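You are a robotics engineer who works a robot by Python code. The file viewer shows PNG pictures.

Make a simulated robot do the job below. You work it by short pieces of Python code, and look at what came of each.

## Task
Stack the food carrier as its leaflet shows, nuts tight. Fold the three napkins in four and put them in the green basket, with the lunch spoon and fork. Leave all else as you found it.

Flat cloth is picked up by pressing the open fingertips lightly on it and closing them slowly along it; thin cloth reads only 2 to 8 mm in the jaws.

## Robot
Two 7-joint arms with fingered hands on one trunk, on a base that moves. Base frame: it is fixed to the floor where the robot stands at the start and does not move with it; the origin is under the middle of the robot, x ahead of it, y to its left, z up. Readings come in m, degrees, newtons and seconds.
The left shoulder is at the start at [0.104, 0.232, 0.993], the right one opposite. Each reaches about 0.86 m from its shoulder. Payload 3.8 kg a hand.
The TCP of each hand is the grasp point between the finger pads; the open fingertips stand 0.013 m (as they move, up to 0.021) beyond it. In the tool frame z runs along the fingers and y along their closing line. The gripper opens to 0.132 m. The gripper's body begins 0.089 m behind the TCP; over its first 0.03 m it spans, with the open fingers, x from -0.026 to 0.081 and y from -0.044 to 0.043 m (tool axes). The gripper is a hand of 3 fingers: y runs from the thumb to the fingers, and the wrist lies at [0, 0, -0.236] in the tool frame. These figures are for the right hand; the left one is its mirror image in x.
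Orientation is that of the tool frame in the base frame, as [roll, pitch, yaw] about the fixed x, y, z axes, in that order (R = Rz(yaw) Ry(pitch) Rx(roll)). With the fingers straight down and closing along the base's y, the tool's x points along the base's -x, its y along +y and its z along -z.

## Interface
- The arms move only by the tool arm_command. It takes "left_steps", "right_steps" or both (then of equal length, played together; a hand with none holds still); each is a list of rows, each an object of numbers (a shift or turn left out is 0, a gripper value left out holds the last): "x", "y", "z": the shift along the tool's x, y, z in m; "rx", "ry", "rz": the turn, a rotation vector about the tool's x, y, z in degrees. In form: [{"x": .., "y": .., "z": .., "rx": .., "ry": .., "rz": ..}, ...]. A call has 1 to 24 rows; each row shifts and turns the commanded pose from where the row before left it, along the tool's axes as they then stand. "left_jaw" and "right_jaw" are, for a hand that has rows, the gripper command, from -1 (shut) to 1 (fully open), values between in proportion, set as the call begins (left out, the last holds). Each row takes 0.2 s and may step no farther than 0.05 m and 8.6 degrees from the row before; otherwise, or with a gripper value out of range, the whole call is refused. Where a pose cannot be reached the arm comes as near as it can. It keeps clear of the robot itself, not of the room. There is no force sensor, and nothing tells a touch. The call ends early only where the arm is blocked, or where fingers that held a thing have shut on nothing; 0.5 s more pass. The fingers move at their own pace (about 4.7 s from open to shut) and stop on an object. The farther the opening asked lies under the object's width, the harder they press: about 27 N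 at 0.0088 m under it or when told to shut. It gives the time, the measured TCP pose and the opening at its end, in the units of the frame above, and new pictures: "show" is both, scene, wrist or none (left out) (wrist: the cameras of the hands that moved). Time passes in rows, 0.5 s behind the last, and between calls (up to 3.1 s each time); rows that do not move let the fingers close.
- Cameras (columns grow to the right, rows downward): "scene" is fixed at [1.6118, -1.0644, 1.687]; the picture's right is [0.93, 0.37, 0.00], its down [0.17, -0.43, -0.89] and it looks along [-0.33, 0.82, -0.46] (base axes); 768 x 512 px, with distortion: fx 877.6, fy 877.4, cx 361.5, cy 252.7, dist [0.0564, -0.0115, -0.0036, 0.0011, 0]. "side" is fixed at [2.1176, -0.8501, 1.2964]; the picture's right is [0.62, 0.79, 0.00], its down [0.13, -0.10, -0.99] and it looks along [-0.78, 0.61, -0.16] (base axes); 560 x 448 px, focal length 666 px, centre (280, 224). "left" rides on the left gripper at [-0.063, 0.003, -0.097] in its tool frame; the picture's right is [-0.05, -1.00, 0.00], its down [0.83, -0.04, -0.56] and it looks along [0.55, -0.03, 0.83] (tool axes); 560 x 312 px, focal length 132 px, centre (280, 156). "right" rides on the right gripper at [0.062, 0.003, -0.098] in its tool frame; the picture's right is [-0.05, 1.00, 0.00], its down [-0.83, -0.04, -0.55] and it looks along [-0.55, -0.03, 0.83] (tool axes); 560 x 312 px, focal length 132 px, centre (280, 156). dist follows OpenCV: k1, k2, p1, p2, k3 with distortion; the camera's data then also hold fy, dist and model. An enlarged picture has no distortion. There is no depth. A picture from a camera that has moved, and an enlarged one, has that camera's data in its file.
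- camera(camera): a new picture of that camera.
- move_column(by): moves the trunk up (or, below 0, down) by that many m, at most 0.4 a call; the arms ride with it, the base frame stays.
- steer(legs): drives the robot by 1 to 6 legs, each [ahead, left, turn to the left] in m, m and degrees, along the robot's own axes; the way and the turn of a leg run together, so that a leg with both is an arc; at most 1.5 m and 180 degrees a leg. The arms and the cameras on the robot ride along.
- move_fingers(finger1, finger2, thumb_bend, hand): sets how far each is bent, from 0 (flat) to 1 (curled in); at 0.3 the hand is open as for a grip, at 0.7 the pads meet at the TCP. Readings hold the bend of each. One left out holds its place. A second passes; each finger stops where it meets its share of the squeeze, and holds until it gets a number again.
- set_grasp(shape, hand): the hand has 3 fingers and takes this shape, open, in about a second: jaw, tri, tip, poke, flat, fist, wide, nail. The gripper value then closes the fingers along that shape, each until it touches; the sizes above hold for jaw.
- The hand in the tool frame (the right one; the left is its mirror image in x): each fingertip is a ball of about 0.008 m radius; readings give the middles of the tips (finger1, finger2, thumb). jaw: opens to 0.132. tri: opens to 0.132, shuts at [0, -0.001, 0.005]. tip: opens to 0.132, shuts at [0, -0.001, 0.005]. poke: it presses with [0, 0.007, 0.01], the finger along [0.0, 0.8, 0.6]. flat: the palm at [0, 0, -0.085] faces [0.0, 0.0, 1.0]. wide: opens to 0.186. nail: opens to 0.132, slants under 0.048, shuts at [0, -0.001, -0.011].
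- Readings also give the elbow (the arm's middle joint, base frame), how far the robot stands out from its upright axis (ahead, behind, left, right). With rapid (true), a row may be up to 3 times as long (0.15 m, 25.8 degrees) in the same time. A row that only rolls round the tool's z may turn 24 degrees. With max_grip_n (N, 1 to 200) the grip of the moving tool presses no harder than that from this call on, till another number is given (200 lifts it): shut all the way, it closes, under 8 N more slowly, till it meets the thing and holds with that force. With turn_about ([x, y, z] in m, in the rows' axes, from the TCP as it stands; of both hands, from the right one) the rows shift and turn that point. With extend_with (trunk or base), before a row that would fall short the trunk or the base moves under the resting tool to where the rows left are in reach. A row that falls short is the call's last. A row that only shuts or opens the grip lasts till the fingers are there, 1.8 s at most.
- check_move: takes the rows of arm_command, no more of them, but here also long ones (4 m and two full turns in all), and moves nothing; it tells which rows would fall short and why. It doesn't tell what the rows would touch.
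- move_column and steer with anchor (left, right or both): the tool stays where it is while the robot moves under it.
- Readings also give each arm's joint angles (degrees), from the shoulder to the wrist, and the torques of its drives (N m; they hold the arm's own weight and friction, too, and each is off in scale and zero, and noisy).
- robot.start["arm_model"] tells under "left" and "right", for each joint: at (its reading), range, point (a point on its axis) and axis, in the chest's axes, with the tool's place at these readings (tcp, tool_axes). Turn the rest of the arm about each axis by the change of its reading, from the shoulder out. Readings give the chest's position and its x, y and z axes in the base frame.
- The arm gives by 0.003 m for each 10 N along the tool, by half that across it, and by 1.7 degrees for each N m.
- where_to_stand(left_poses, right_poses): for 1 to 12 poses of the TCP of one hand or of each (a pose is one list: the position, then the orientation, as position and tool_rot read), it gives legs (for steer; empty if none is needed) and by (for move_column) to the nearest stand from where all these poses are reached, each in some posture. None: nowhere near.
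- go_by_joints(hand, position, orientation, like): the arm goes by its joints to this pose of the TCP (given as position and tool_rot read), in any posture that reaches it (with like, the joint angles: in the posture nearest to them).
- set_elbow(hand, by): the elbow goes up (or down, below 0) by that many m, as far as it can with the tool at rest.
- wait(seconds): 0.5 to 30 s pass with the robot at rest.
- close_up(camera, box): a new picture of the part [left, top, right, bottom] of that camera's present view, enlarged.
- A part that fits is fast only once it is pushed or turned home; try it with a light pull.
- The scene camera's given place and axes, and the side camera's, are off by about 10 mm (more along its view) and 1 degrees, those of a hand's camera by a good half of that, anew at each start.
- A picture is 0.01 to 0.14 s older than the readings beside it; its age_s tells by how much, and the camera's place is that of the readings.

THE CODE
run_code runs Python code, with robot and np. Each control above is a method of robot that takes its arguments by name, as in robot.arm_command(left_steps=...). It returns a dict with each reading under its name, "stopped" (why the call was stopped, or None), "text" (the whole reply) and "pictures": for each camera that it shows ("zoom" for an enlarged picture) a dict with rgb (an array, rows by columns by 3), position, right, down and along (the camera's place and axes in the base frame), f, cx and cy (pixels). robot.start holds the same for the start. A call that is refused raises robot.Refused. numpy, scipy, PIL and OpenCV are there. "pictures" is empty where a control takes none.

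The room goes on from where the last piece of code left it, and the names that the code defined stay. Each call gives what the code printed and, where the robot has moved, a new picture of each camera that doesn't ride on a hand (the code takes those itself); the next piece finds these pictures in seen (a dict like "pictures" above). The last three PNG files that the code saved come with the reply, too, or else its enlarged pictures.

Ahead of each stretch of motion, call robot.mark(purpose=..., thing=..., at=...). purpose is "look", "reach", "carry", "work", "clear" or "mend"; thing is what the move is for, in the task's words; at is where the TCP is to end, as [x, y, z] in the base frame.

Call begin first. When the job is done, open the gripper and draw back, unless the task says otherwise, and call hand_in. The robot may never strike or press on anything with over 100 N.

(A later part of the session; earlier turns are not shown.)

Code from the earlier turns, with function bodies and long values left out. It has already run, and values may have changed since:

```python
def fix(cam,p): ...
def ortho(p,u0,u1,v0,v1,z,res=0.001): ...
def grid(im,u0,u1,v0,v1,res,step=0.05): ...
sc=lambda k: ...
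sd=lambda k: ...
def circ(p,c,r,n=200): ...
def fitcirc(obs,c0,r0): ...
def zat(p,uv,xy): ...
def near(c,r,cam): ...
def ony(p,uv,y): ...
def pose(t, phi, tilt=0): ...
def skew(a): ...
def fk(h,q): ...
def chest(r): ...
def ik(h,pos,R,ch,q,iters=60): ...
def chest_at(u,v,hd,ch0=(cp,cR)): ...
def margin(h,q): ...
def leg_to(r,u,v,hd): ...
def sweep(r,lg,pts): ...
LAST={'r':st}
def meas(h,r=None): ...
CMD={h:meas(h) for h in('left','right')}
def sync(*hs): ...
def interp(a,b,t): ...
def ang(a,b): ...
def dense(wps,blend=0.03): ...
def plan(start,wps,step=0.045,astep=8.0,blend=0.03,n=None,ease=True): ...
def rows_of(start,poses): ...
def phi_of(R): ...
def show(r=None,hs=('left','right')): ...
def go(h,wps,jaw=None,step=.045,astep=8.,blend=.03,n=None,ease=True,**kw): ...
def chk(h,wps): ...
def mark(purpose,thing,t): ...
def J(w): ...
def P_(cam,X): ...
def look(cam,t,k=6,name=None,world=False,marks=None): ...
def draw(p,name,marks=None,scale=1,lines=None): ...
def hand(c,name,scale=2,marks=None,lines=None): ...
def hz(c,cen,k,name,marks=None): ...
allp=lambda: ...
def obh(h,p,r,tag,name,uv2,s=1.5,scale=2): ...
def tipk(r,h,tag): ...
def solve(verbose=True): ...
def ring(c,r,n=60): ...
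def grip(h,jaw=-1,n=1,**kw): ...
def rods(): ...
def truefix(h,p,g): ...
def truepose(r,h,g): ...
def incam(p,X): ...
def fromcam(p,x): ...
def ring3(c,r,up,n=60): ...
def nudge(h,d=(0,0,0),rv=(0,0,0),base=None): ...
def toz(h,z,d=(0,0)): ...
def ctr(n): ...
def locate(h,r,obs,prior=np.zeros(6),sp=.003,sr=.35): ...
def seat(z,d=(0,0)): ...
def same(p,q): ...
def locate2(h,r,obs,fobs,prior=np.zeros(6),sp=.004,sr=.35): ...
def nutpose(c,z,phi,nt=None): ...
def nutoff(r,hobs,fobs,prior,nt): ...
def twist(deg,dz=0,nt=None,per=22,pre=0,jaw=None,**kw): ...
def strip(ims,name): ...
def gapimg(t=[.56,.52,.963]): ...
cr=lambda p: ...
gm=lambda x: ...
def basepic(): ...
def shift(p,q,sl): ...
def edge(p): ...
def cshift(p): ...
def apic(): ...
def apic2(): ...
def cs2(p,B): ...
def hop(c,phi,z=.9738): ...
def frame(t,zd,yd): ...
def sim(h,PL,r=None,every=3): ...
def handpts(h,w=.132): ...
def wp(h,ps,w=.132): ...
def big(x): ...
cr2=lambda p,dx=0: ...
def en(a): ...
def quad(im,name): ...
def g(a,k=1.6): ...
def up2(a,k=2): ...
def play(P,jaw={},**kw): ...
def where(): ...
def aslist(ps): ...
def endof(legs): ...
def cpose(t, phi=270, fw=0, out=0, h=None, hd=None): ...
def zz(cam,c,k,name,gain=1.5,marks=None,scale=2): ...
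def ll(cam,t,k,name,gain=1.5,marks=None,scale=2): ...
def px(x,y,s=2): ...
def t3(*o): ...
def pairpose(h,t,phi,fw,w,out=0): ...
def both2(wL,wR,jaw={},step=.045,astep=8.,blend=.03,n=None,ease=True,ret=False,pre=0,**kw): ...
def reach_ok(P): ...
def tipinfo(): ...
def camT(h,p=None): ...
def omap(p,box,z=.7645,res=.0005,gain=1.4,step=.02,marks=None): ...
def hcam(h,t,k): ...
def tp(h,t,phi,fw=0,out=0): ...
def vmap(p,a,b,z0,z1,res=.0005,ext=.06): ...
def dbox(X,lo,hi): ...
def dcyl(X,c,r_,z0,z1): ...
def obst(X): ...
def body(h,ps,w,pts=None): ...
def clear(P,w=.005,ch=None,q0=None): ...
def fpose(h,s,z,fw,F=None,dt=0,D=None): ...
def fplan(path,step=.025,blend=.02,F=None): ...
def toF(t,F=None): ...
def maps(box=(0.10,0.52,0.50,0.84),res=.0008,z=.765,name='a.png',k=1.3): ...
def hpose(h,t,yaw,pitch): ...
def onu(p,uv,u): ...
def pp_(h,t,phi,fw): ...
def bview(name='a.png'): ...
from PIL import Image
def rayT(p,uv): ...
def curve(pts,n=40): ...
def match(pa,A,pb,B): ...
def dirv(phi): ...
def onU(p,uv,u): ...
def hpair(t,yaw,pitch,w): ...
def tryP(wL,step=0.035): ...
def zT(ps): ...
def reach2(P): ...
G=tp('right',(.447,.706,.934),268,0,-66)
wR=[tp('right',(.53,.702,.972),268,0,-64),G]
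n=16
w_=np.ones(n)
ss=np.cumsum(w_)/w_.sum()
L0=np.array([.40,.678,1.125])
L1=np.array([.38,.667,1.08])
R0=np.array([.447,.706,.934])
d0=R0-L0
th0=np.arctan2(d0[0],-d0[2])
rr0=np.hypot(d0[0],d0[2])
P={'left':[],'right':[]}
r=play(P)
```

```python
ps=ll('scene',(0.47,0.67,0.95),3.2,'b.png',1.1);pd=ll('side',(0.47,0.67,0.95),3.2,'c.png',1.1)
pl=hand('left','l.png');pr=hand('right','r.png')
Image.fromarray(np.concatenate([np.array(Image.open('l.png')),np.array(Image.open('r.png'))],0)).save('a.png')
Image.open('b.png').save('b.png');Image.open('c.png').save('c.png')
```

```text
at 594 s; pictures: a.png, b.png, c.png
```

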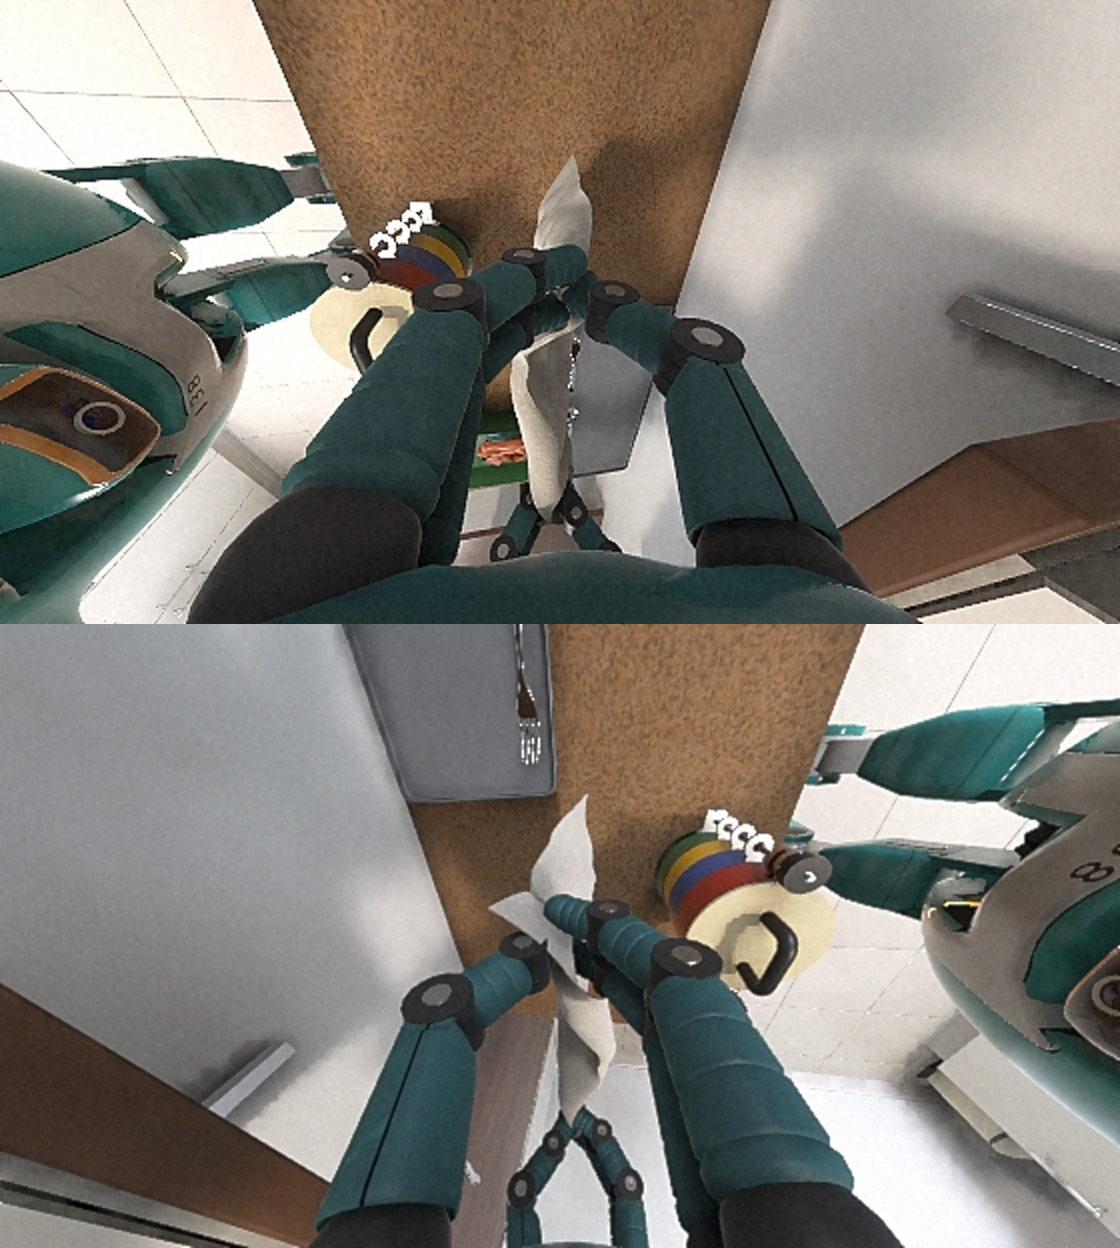

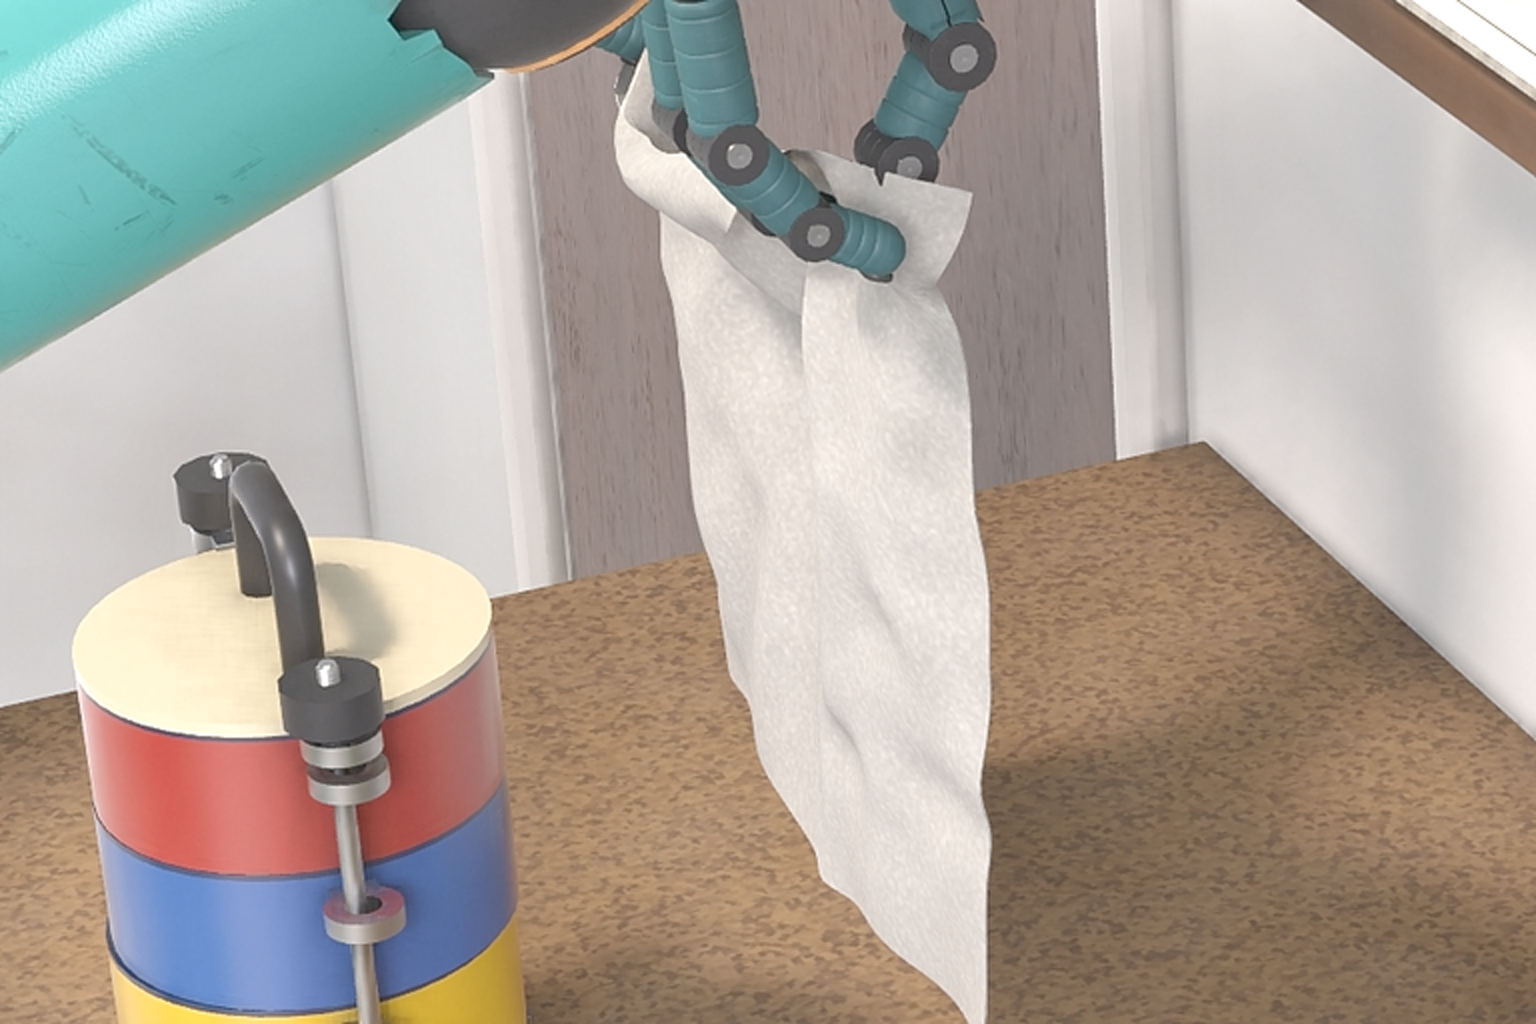

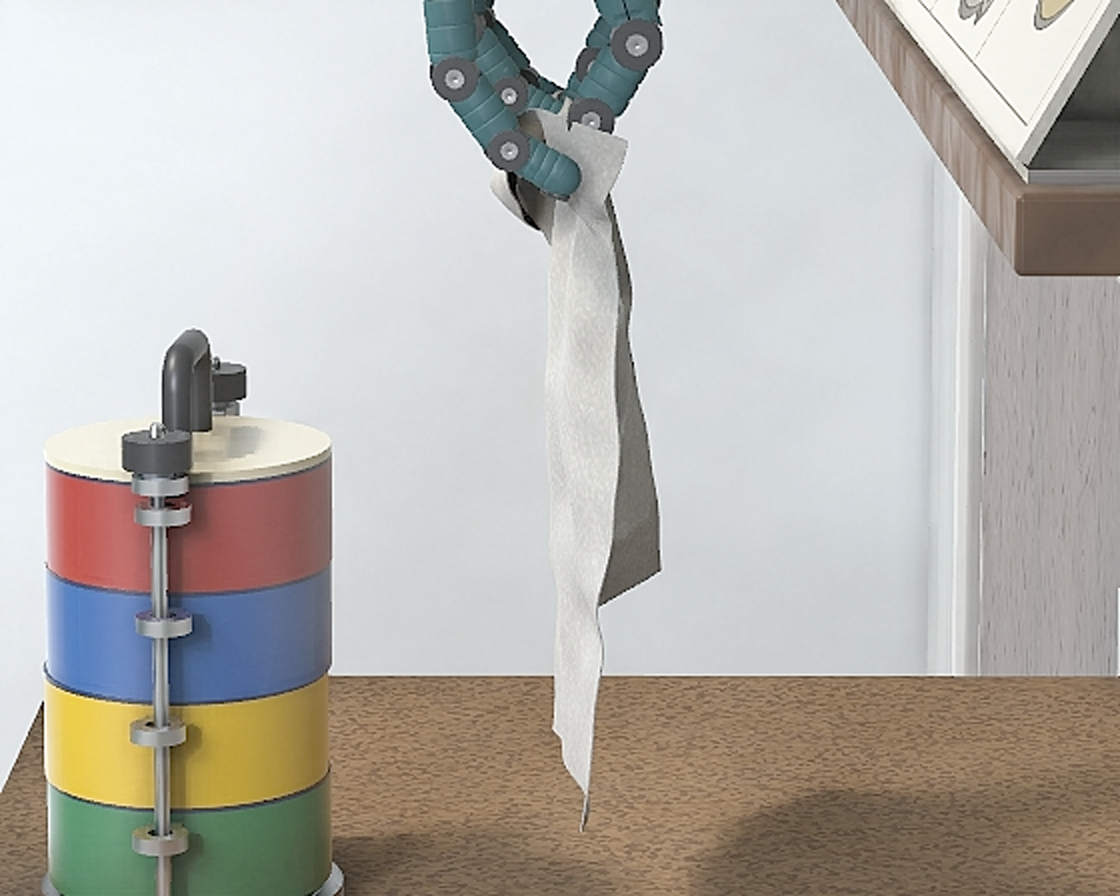

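```python
t3((pd,px(583,830)),(pr,px(587,171)));t3((pd,px(661,571)),(pl,px(573,156)))
t3((pd,px(627,141)),(ps,px(972,193)),(pr,px(489,283)))
ps=ll('scene',(0.47,0.67,0.92),3.0,'b.png',1.1)
pl2=ll('left',(0.47,0.66,1.05),3,'l.png',1.3);pr2=ll('right',(0.44,0.66,1.05),3,'r.png',1.3)
Image.fromarray(np.concatenate([np.array(Image.open('l.png')),np.array(Image.open('r.png'))],0)).save('a.png')
Image.open('b.png').save('b.png');pd2=ll('side',(0.47,0.67,1.06),6,'c.png',1.1)
```

```text
[0.5936 0.677  0.826 ] [0.0022, 0.0022]
[0.3333 0.7156 0.8667] [0.0015, 0.0015]
[0.5839 0.6951 1.0907] [0.001, 0.0023, 0.0023]
at 594 s; pictures: a.png, b.png, c.png
```

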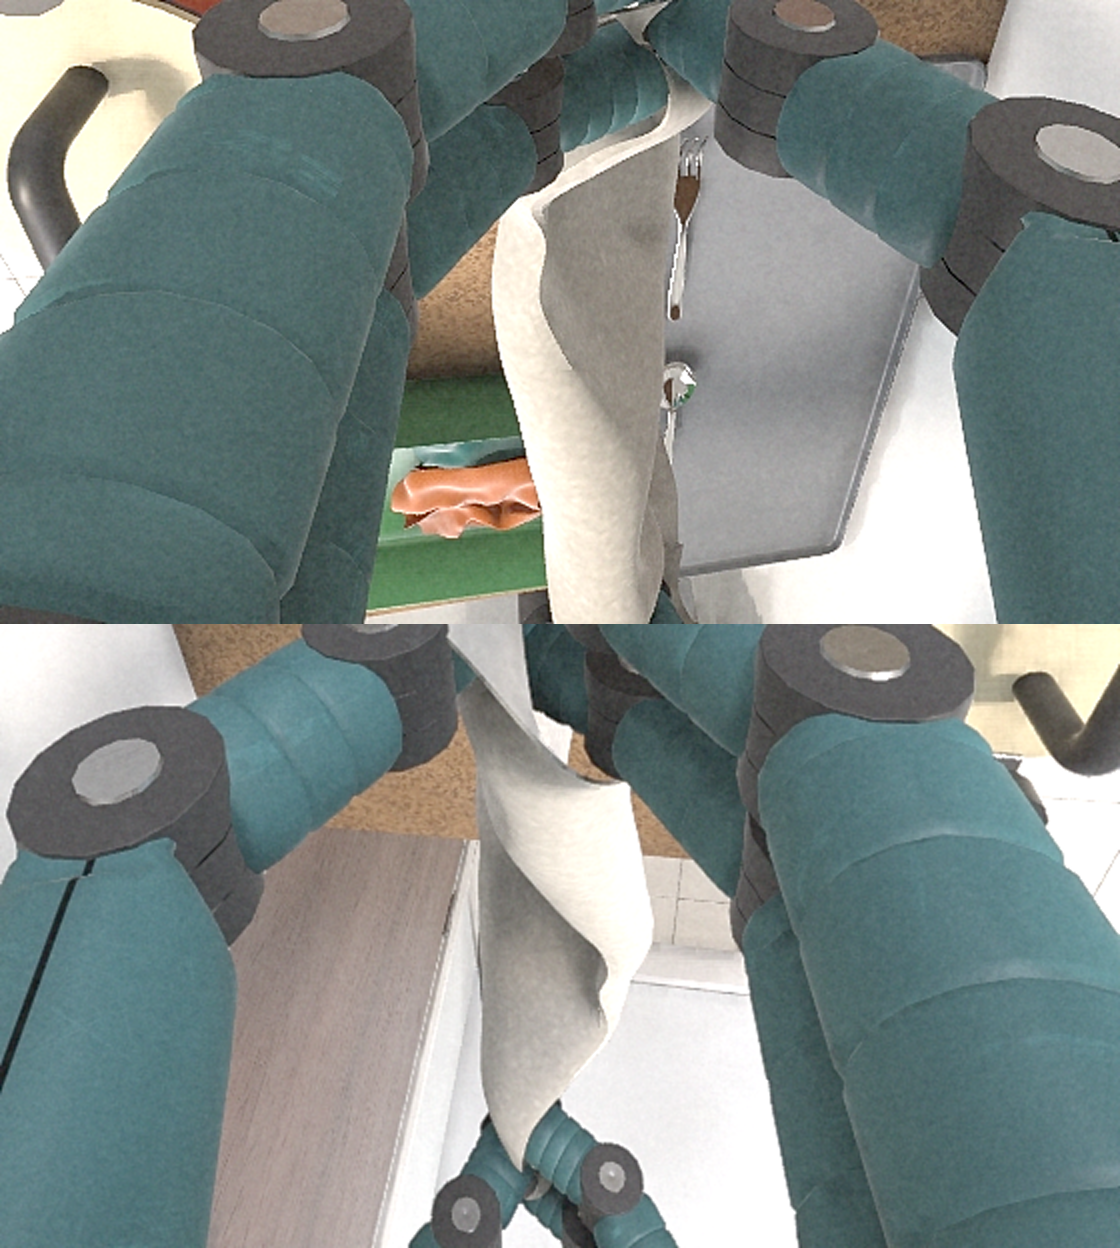

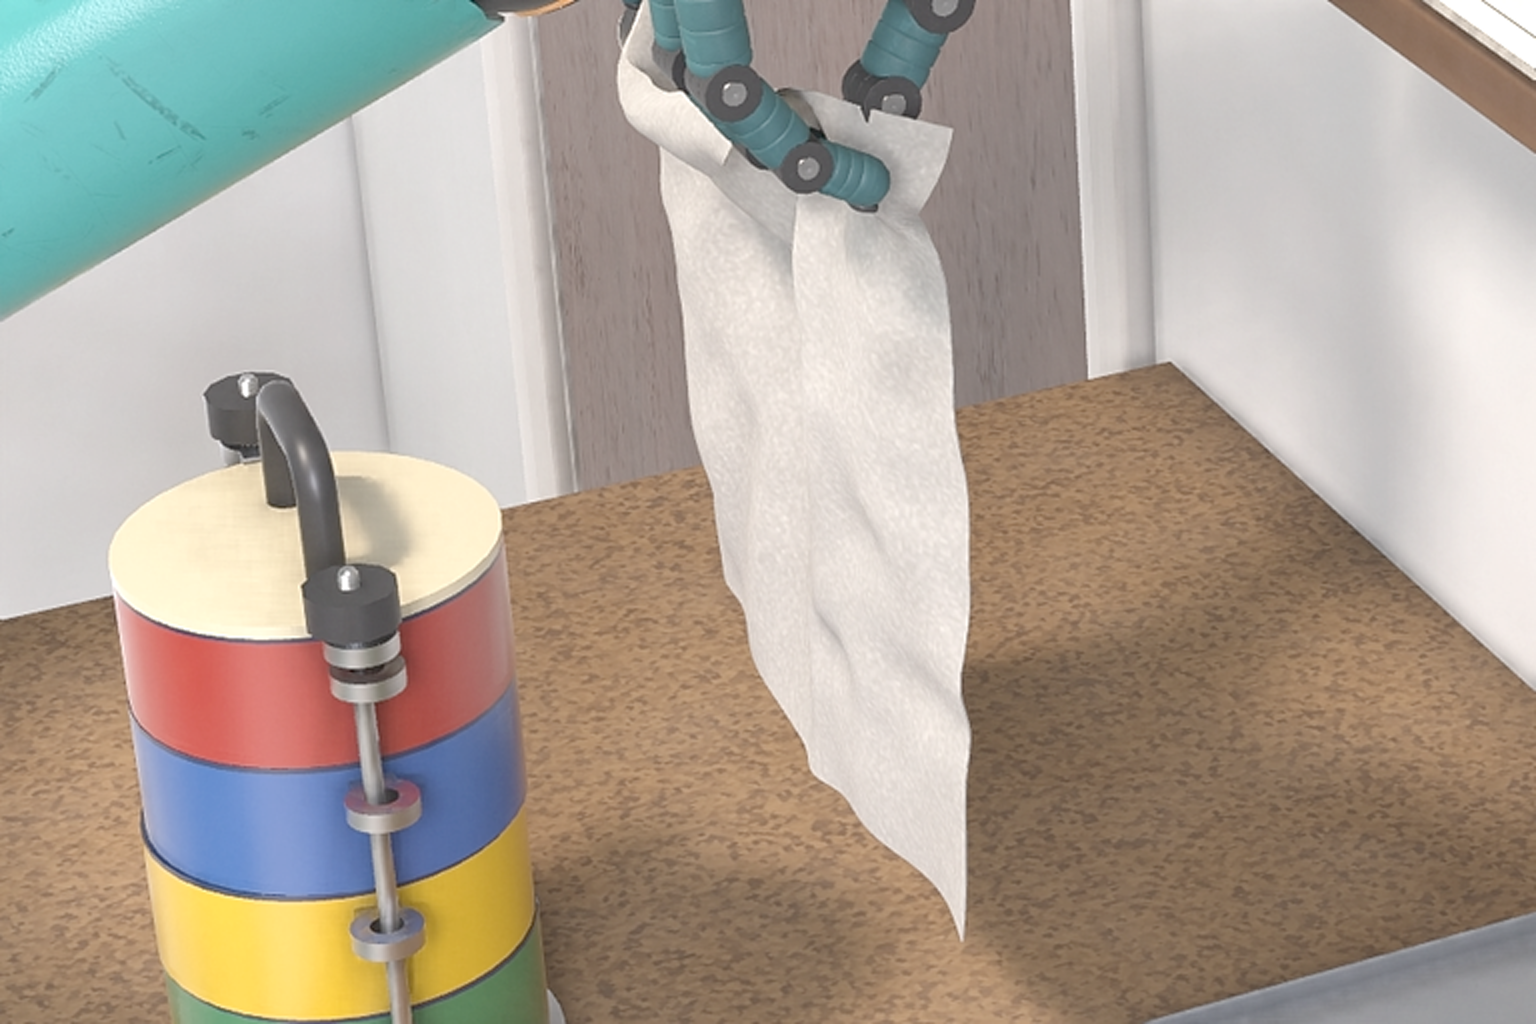

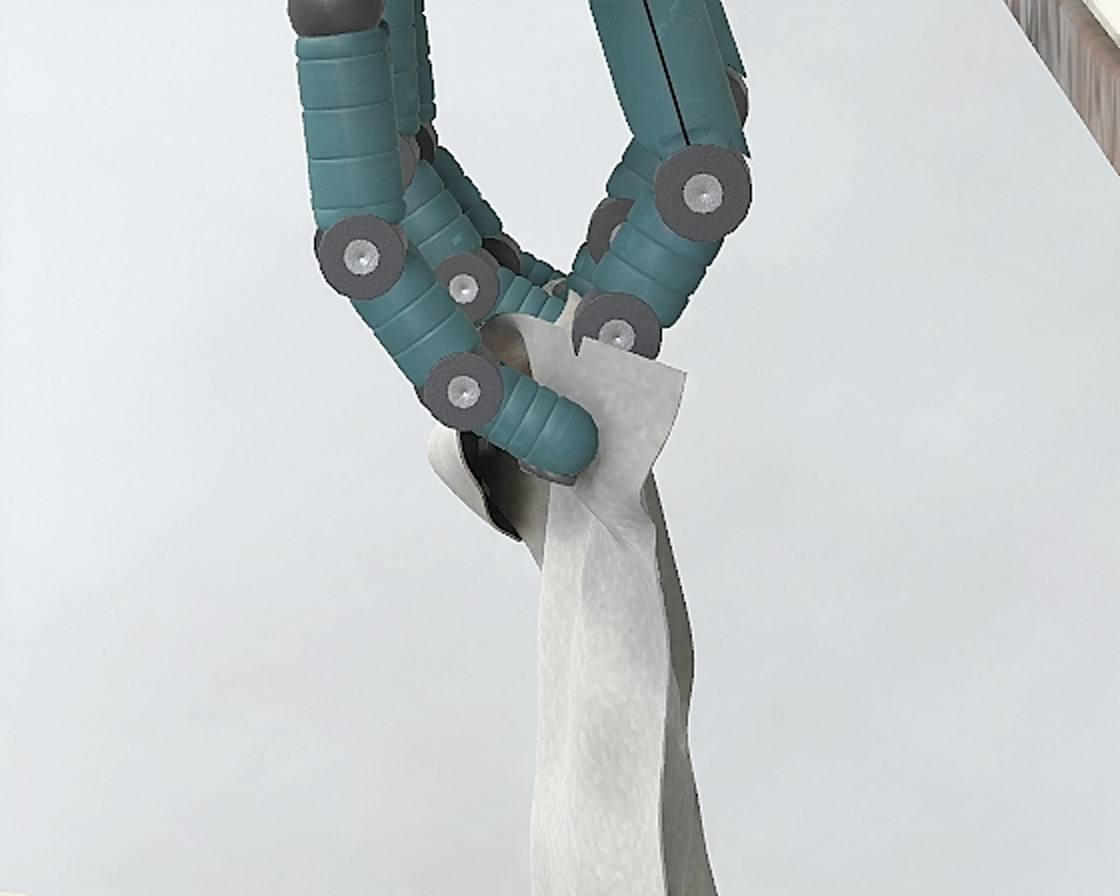

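```python
n=14;w_=np.ones(n);w_[0]=w_[-1]=.5;ss=np.cumsum(w_)/w_.sum()
R0=np.array([.570,.667,1.08]);R1=np.array([.60,.685,1.135])
P={'left':[],'right':[]}
for s in ss:
    R=R0+(R1-R0)*min(1,s*1.15);th=np.radians(90-64*s);rr=.190
    L=R+np.array([-rr*np.sin(th),0,-rr*np.cos(th)])
    P['left'].append(tp('left',L,268+2*s,9*(1-s),62*s));P['right'].append(tp('right',R,270,9-3*s,0))
print(L,reach2(P));clear(P,{'left':.05,'right':.005})
```

```text
[0.5167 0.685  0.9642] True
left {'carrier': (0.048, 13, 10), 'shelf': (0.055, 0, 16)} ik 0.0 q [96, 63, -103, 95, -64, 38, 18] [142, 71, -80, 101, -30, 77, 56]
right {'shelf': (0.036, 12, 16)} ik 0.0001 q [135, 51, -87, 81, 110, -96, -121] [137, 51, -86, 92, 114, -87, -111]
hands 0.121
at 594 s; pictures: scene, side
```

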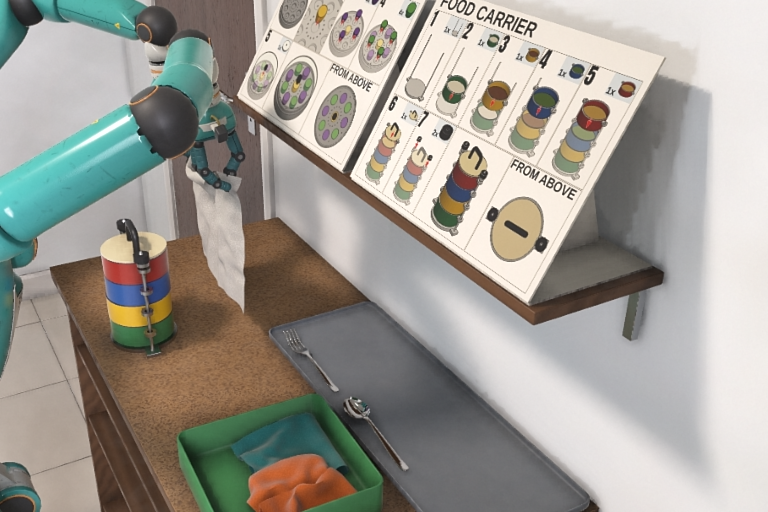

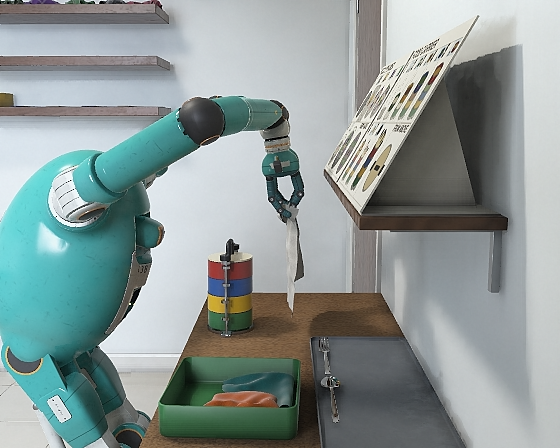

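```python
mark('mend','white napkin',(.517,.685,.964))
r=play(P)
if LAST['ok']:
    B=tp('left',(.485,.685,.952),270,0,66)
    r=play({'left':[CMD['left']]*3+plan(CMD['left'],[B],step=.008,astep=3)},{'left':J(.055)})
tipinfo()
```

```text
t 597.0 stopped None
  left T [0.5139 0.6925 0.9637] phi 270.4 z [ 0.885  0.006 -0.466] w 0.0 err [0.0012 0.0015 0.001 ] 0.4 q [ 95.  63. -79.  94. -31.  38.  18.] elb [0.088 0.494 1.133]
  right T [0.5971 0.6842 1.1362] phi 270.2 z [-0.007  0.106 -0.994] w 0.0 err [0.0001 0.0002 0.0008] 0.5 q [ 136.   51.  -84.   81.  114.  -96. -121.] elb [0.838 0.49  1.309]
t 599.9 stopped None
  left T [0.482  0.6925 0.9517] phi 270.5 z [ 0.914  0.005 -0.405] w 0.0556 err [0.001  0.0015 0.0012] 0.5 q [ 87.  65. -74.  93. -27.  41.  10.] elb [0.068 0.476 1.109]
left [[0.4863, 0.6506, 0.9405], [0.4956, 0.6502, 0.9623], [0.4889, 0.7237, 0.9511]] [15.73, 5.32, 7.47, 0.51, 0.68, -0.09, 0.17] [0.53, 0.53, 0.53]
right [[0.6119, 0.6855, 1.1309], [0.5886, 0.6818, 1.1295], [0.6008, 0.6894, 1.1325]] [19.47, 2.85, 5.93, -3.44, -0.03, 0.1, -0.05] [0.73, 0.71, 0.7]
at 600 s; pictures: scene, side
```

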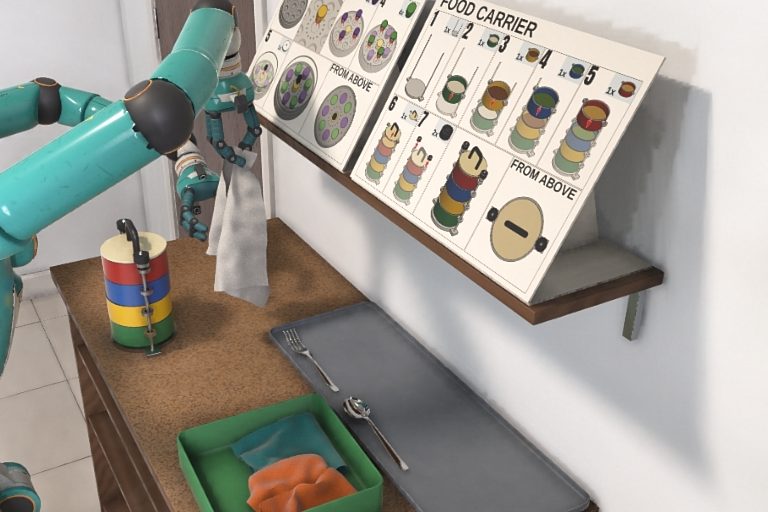

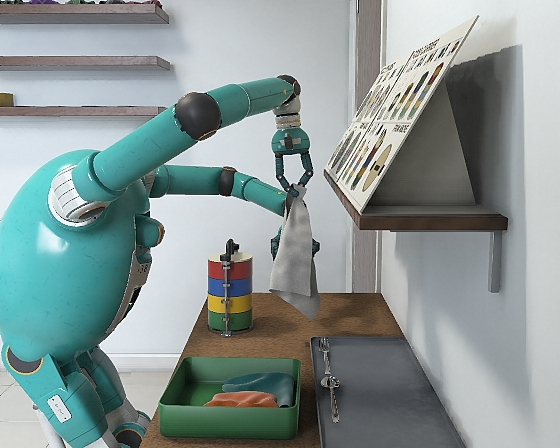

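```python
ps=ll('scene',(0.56,0.68,0.95),3.2,'b.png',1.1);pd=ll('side',(0.56,0.68,0.95),3.2,'c.png',1.1)
pl=hand('left','l.png');pr=ll('right',(0.56,0.68,0.93),2,'r.png',1.3)
Image.fromarray(np.concatenate([np.array(Image.open('l.png')),np.array(Image.open('r.png'))],0)).save('a.png')
Image.open('b.png').save('b.png');Image.open('c.png').save('c.png')
```

```text
at 603 s; pictures: a.png, b.png, c.png
```

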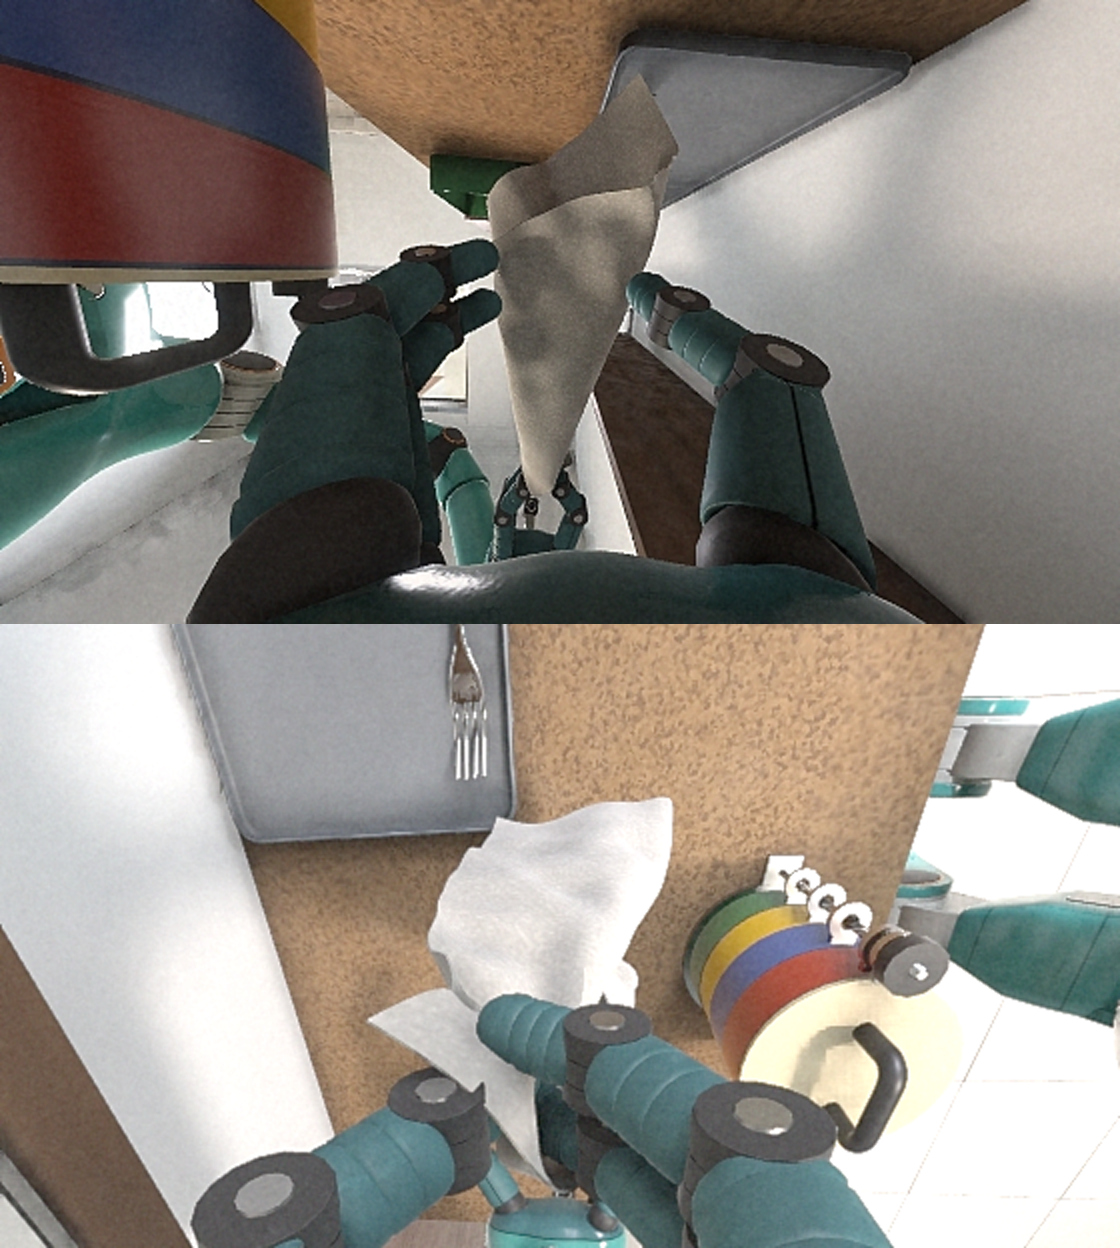

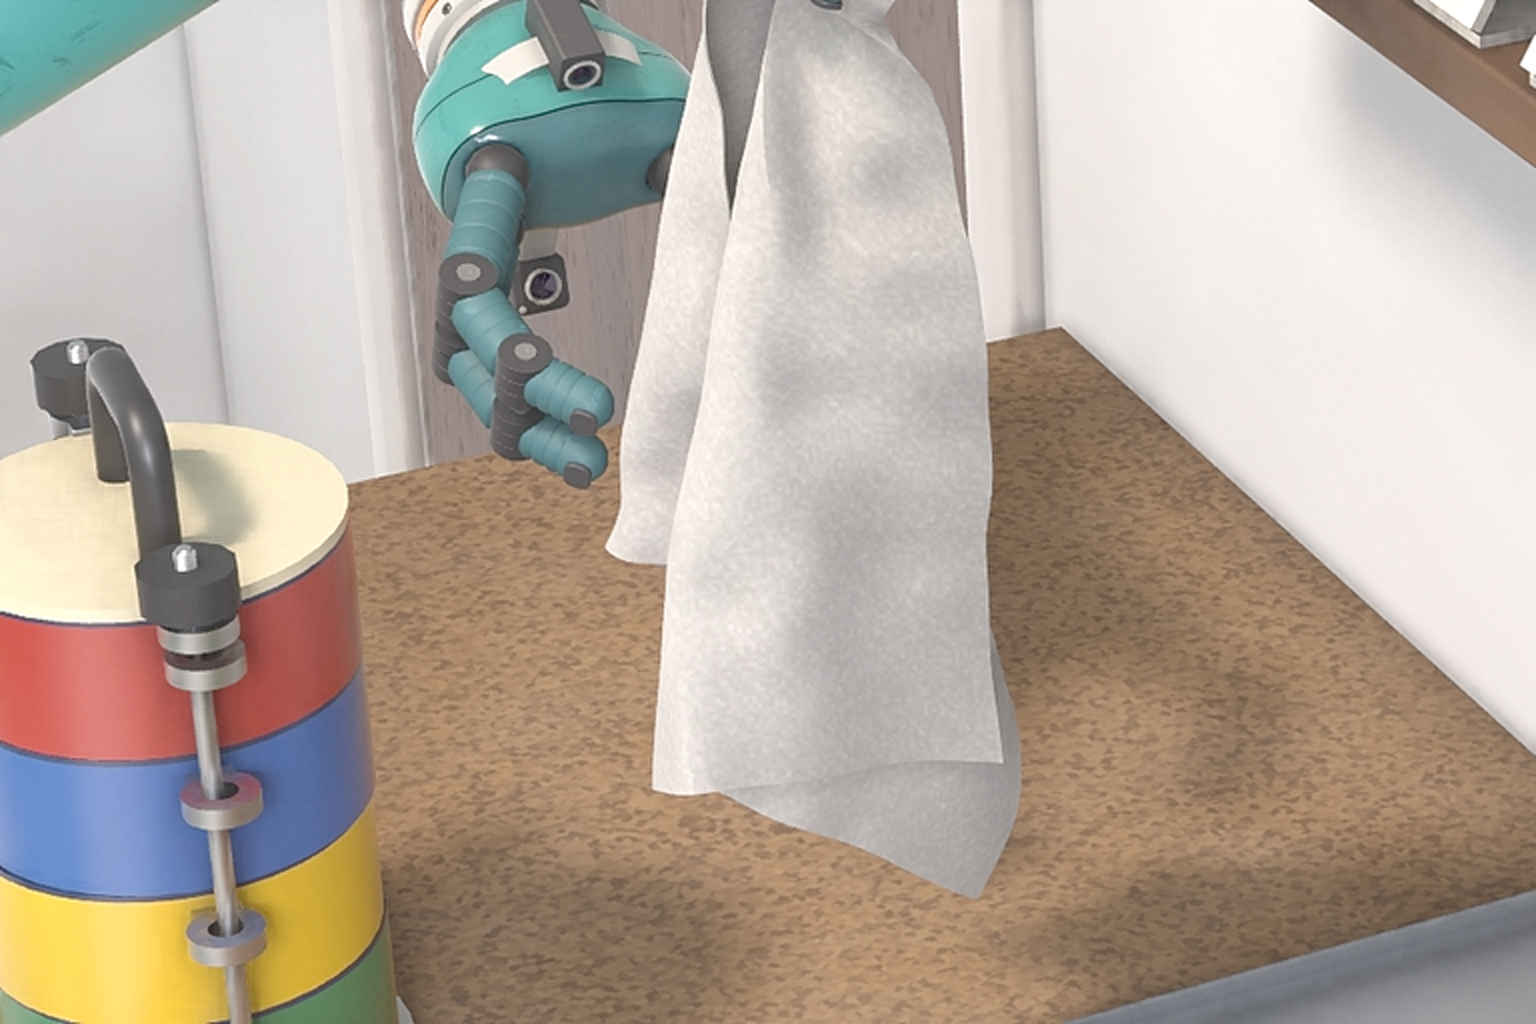

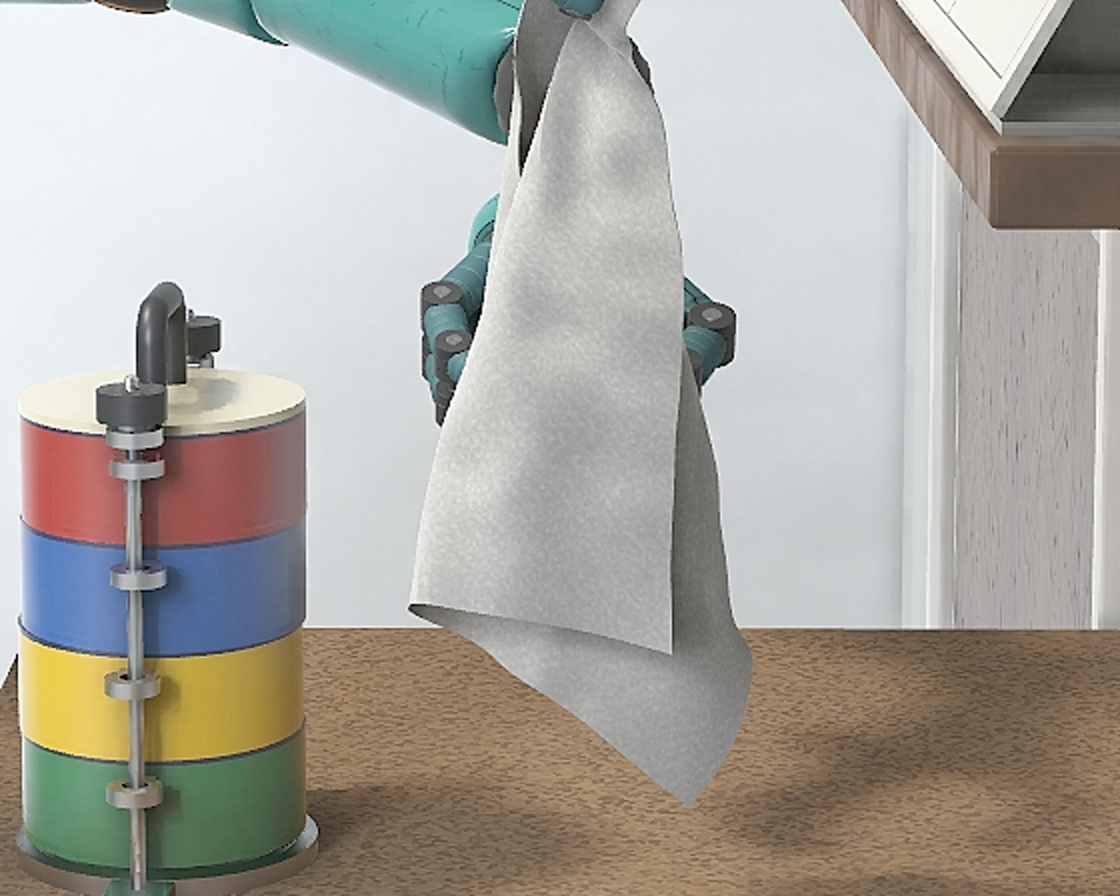

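```python
pl=ll('left',(0.56,0.67,0.90),3,'a.png',2.0);pr=ll('right',(0.58,0.66,0.90),5,'c.png',1.0);ps=ll('scene',(0.57,0.66,0.98),5,'b.png',1.0)
```

```text
at 603 s; pictures: a.png, c.png, b.png
```

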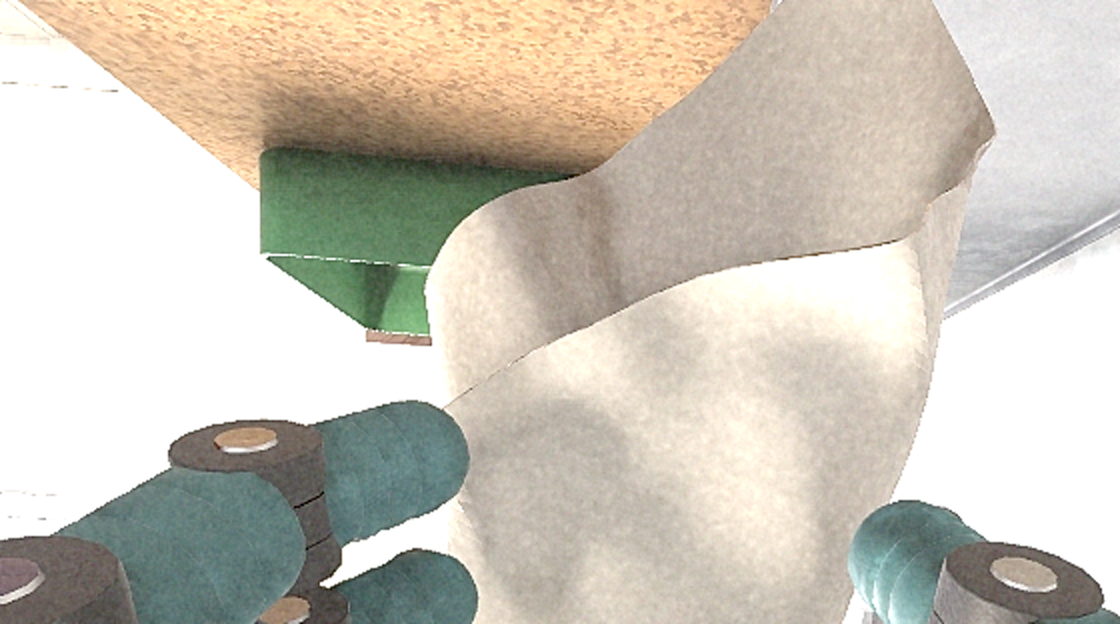

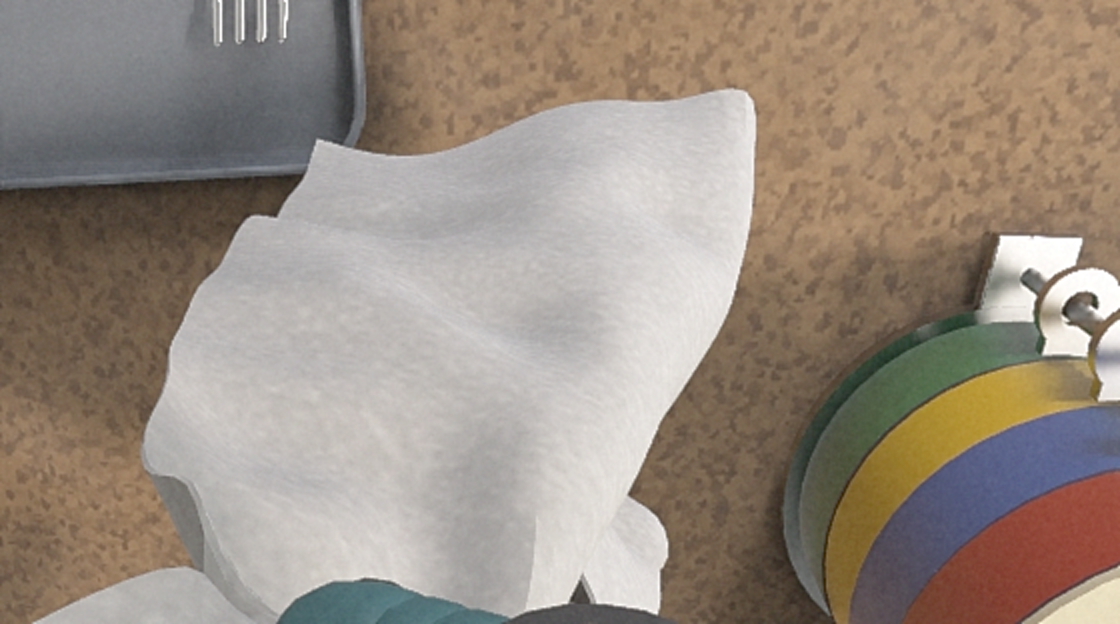

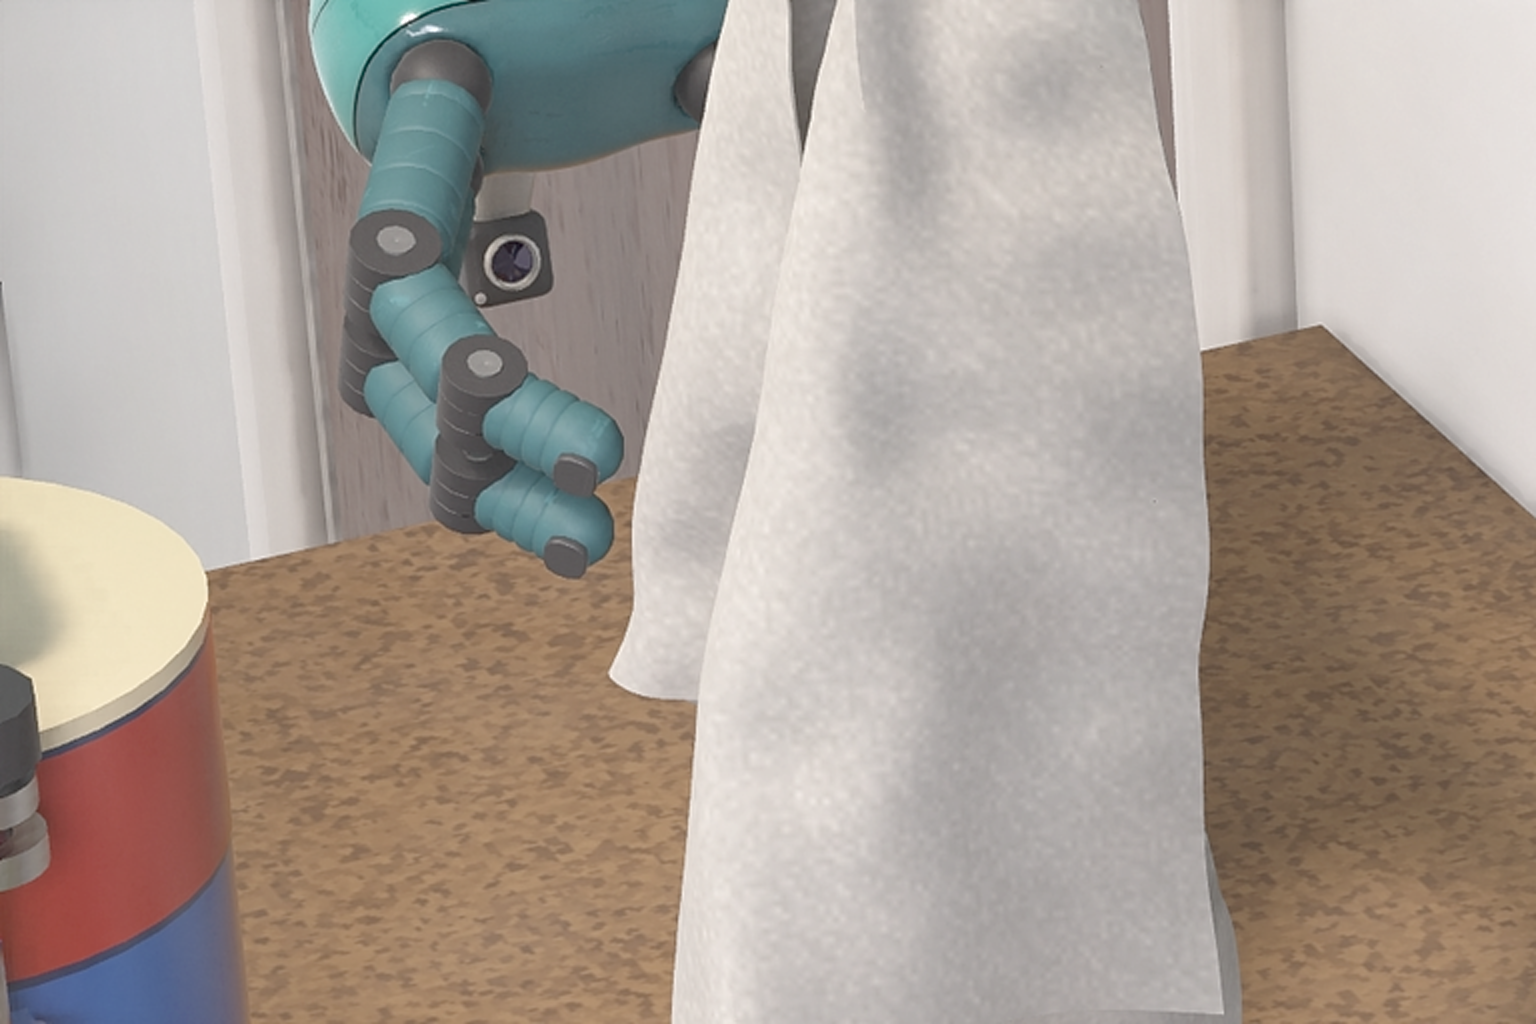

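```python
Rp=np.array([.600,.686,1.128])
def onsph(p,uv,c,rad):
    o,d=rayT(p,uv);b=np.dot(o-c,d);q=b*b-(np.dot(o-c,o-c)-rad*rad)
    return [(o+d*(-b+s*np.sqrt(q))).round(3).tolist() for s in(-1,1)] if q>0 else None
t3((pl,px(443,410)),(ps,px(609,674)));t3((pl,px(443,410)),(ps,px(609,674)),(pr,px(666,548)))
match(ps,[(609,674),(625,690),(650,698),(675,700),(698,700)],pr,[(660,600),(660,570),(667,548),(660,520),(645,505),(630,496)])
for uv in [(443,410),(530,352),(620,312),(700,275),(800,257),(905,240),(925,205),(985,150)]:
    print(uv,[ (rad,onsph(pl,px(*uv),Rp,rad)[0]) for rad in(.243,.255,.27) if onsph(pl,px(*uv),Rp,rad)])
print(onsph(ps,px(698,700),Rp,.245),onsph(ps,px(650,698),Rp,.245),onsph(ps,px(609,674),Rp,.245))
```

```text
[0.5156 0.6497 0.9257] [0.0038, 0.0038]
[0.5314 0.6417 0.9294] [0.0091, 0.0042, 0.0076]
(609, 674) [([0.5422, 0.6371, 0.94], 0.0001, [661, 524])]
(625, 690) [([0.5442, 0.6392, 0.937], 0.0, [651, 511])]
(650, 698) [([0.5467, 0.6431, 0.9356], 0.0001, [634, 498])]
(675, 700) [([0.549, 0.647, 0.9352], 0.0035, [630, 496])]
(698, 700) [([0.5512, 0.6507, 0.9354], 0.0075, [630, 496])]
(443, 410) [(0.243, [0.46, 0.666, 0.93]), (0.255, [0.438, 0.671, 0.932]), (0.27, [0.413, 0.677, 0.934])]
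(530, 352) [(0.243, [0.472, 0.674, 0.922]), (0.255, [0.445, 0.678, 0.926]), (0.27, [0.417, 0.681, 0.93])]
(620, 312) [(0.243, [0.485, 0.685, 0.914]), (0.255, [0.452, 0.686, 0.92]), (0.27, [0.42, 0.686, 0.927])]
(700, 275) [(0.243, [0.513, 0.698, 0.902]), (0.255, [0.462, 0.694, 0.914]), (0.27, [0.424, 0.692, 0.923])]
(800, 257) [(0.255, [0.472, 0.707, 0.909]), (0.27, [0.427, 0.699, 0.921])]
(905, 240) [(0.255, [0.498, 0.728, 0.898]), (0.27, [0.432, 0.707, 0.918])]
(925, 205) [(0.27, [0.439, 0.711, 0.913])]
(985, 150) [(0.27, [0.463, 0.725, 0.899])]
[[0.806, 0.565, 1.075], [0.498, 0.669, 0.906]] [[0.802, 0.558, 1.075], [0.496, 0.66, 0.908]] [[0.8, 0.553, 1.079], [0.49, 0.654, 0.912]]
at 603 s; pictures: none, as the robot has not moved
```

```python
wR=[tp('right',(.605,.672,1.135),165,0,0)]
wL=[tp('left',(.455,.705,.955),270,0,66)]
P=both2(wL,wR,ret=True,step=.03,astep=7.5);print(len(P['left']),reach2(P));clear(P,{'left':.055,'right':.005})
mark('mend','white napkin',(.605,.672,1.135))
r=play(P);tipinfo()
```

```text
16 True
left {'carrier': (0.052, 0, 2)} ik 0.0 q [86, 65, -74, 87, -27, 41, 7] [87, 66, -72, 93, -25, 48, 10]
right {'shelf': (0.037, 0, 16)} ik 0.0002 q [136, 50, -99, 78, 114, -96, -117] [144, 51, -85, 81, 126, -93, -22]
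hands 0.174
t 606.3 stopped None
  left T [0.4528 0.712  0.9548] phi 270.4 z [ 0.914  0.004 -0.405] w 0.0556 err [0.0018 0.001  0.0013] 0.5 q [ 87.  66. -74.  87. -24.  47.   6.] elb [0.065 0.474 1.112]
  right T [0.6026 0.6709 1.1367] phi 165.3 z [ 0.004 -0.005 -1.   ] w 0.0 err [ 0.0006 -0.0001  0.0013] 0.5 q [144.  50. -99.  77. 126. -94. -22.] elb [0.824 0.475 1.338]
left [[0.457, 0.6701, 0.9437], [0.4663, 0.6697, 0.9655], [0.4597, 0.7432, 0.9542]] [15.51, 6.11, 7.5, 0.07, 0.75, 0.08, 0.1] [0.53, 0.53, 0.53]
right [[0.6016, 0.6605, 1.131], [0.6065, 0.6837, 1.1311], [0.6086, 0.6713, 1.1329]] [19.22, 2.97, 5.05, -4.41, 0.02, 0.06, -0.04] [0.72, 0.72, 0.7]
at 606 s; pictures: scene, side
```

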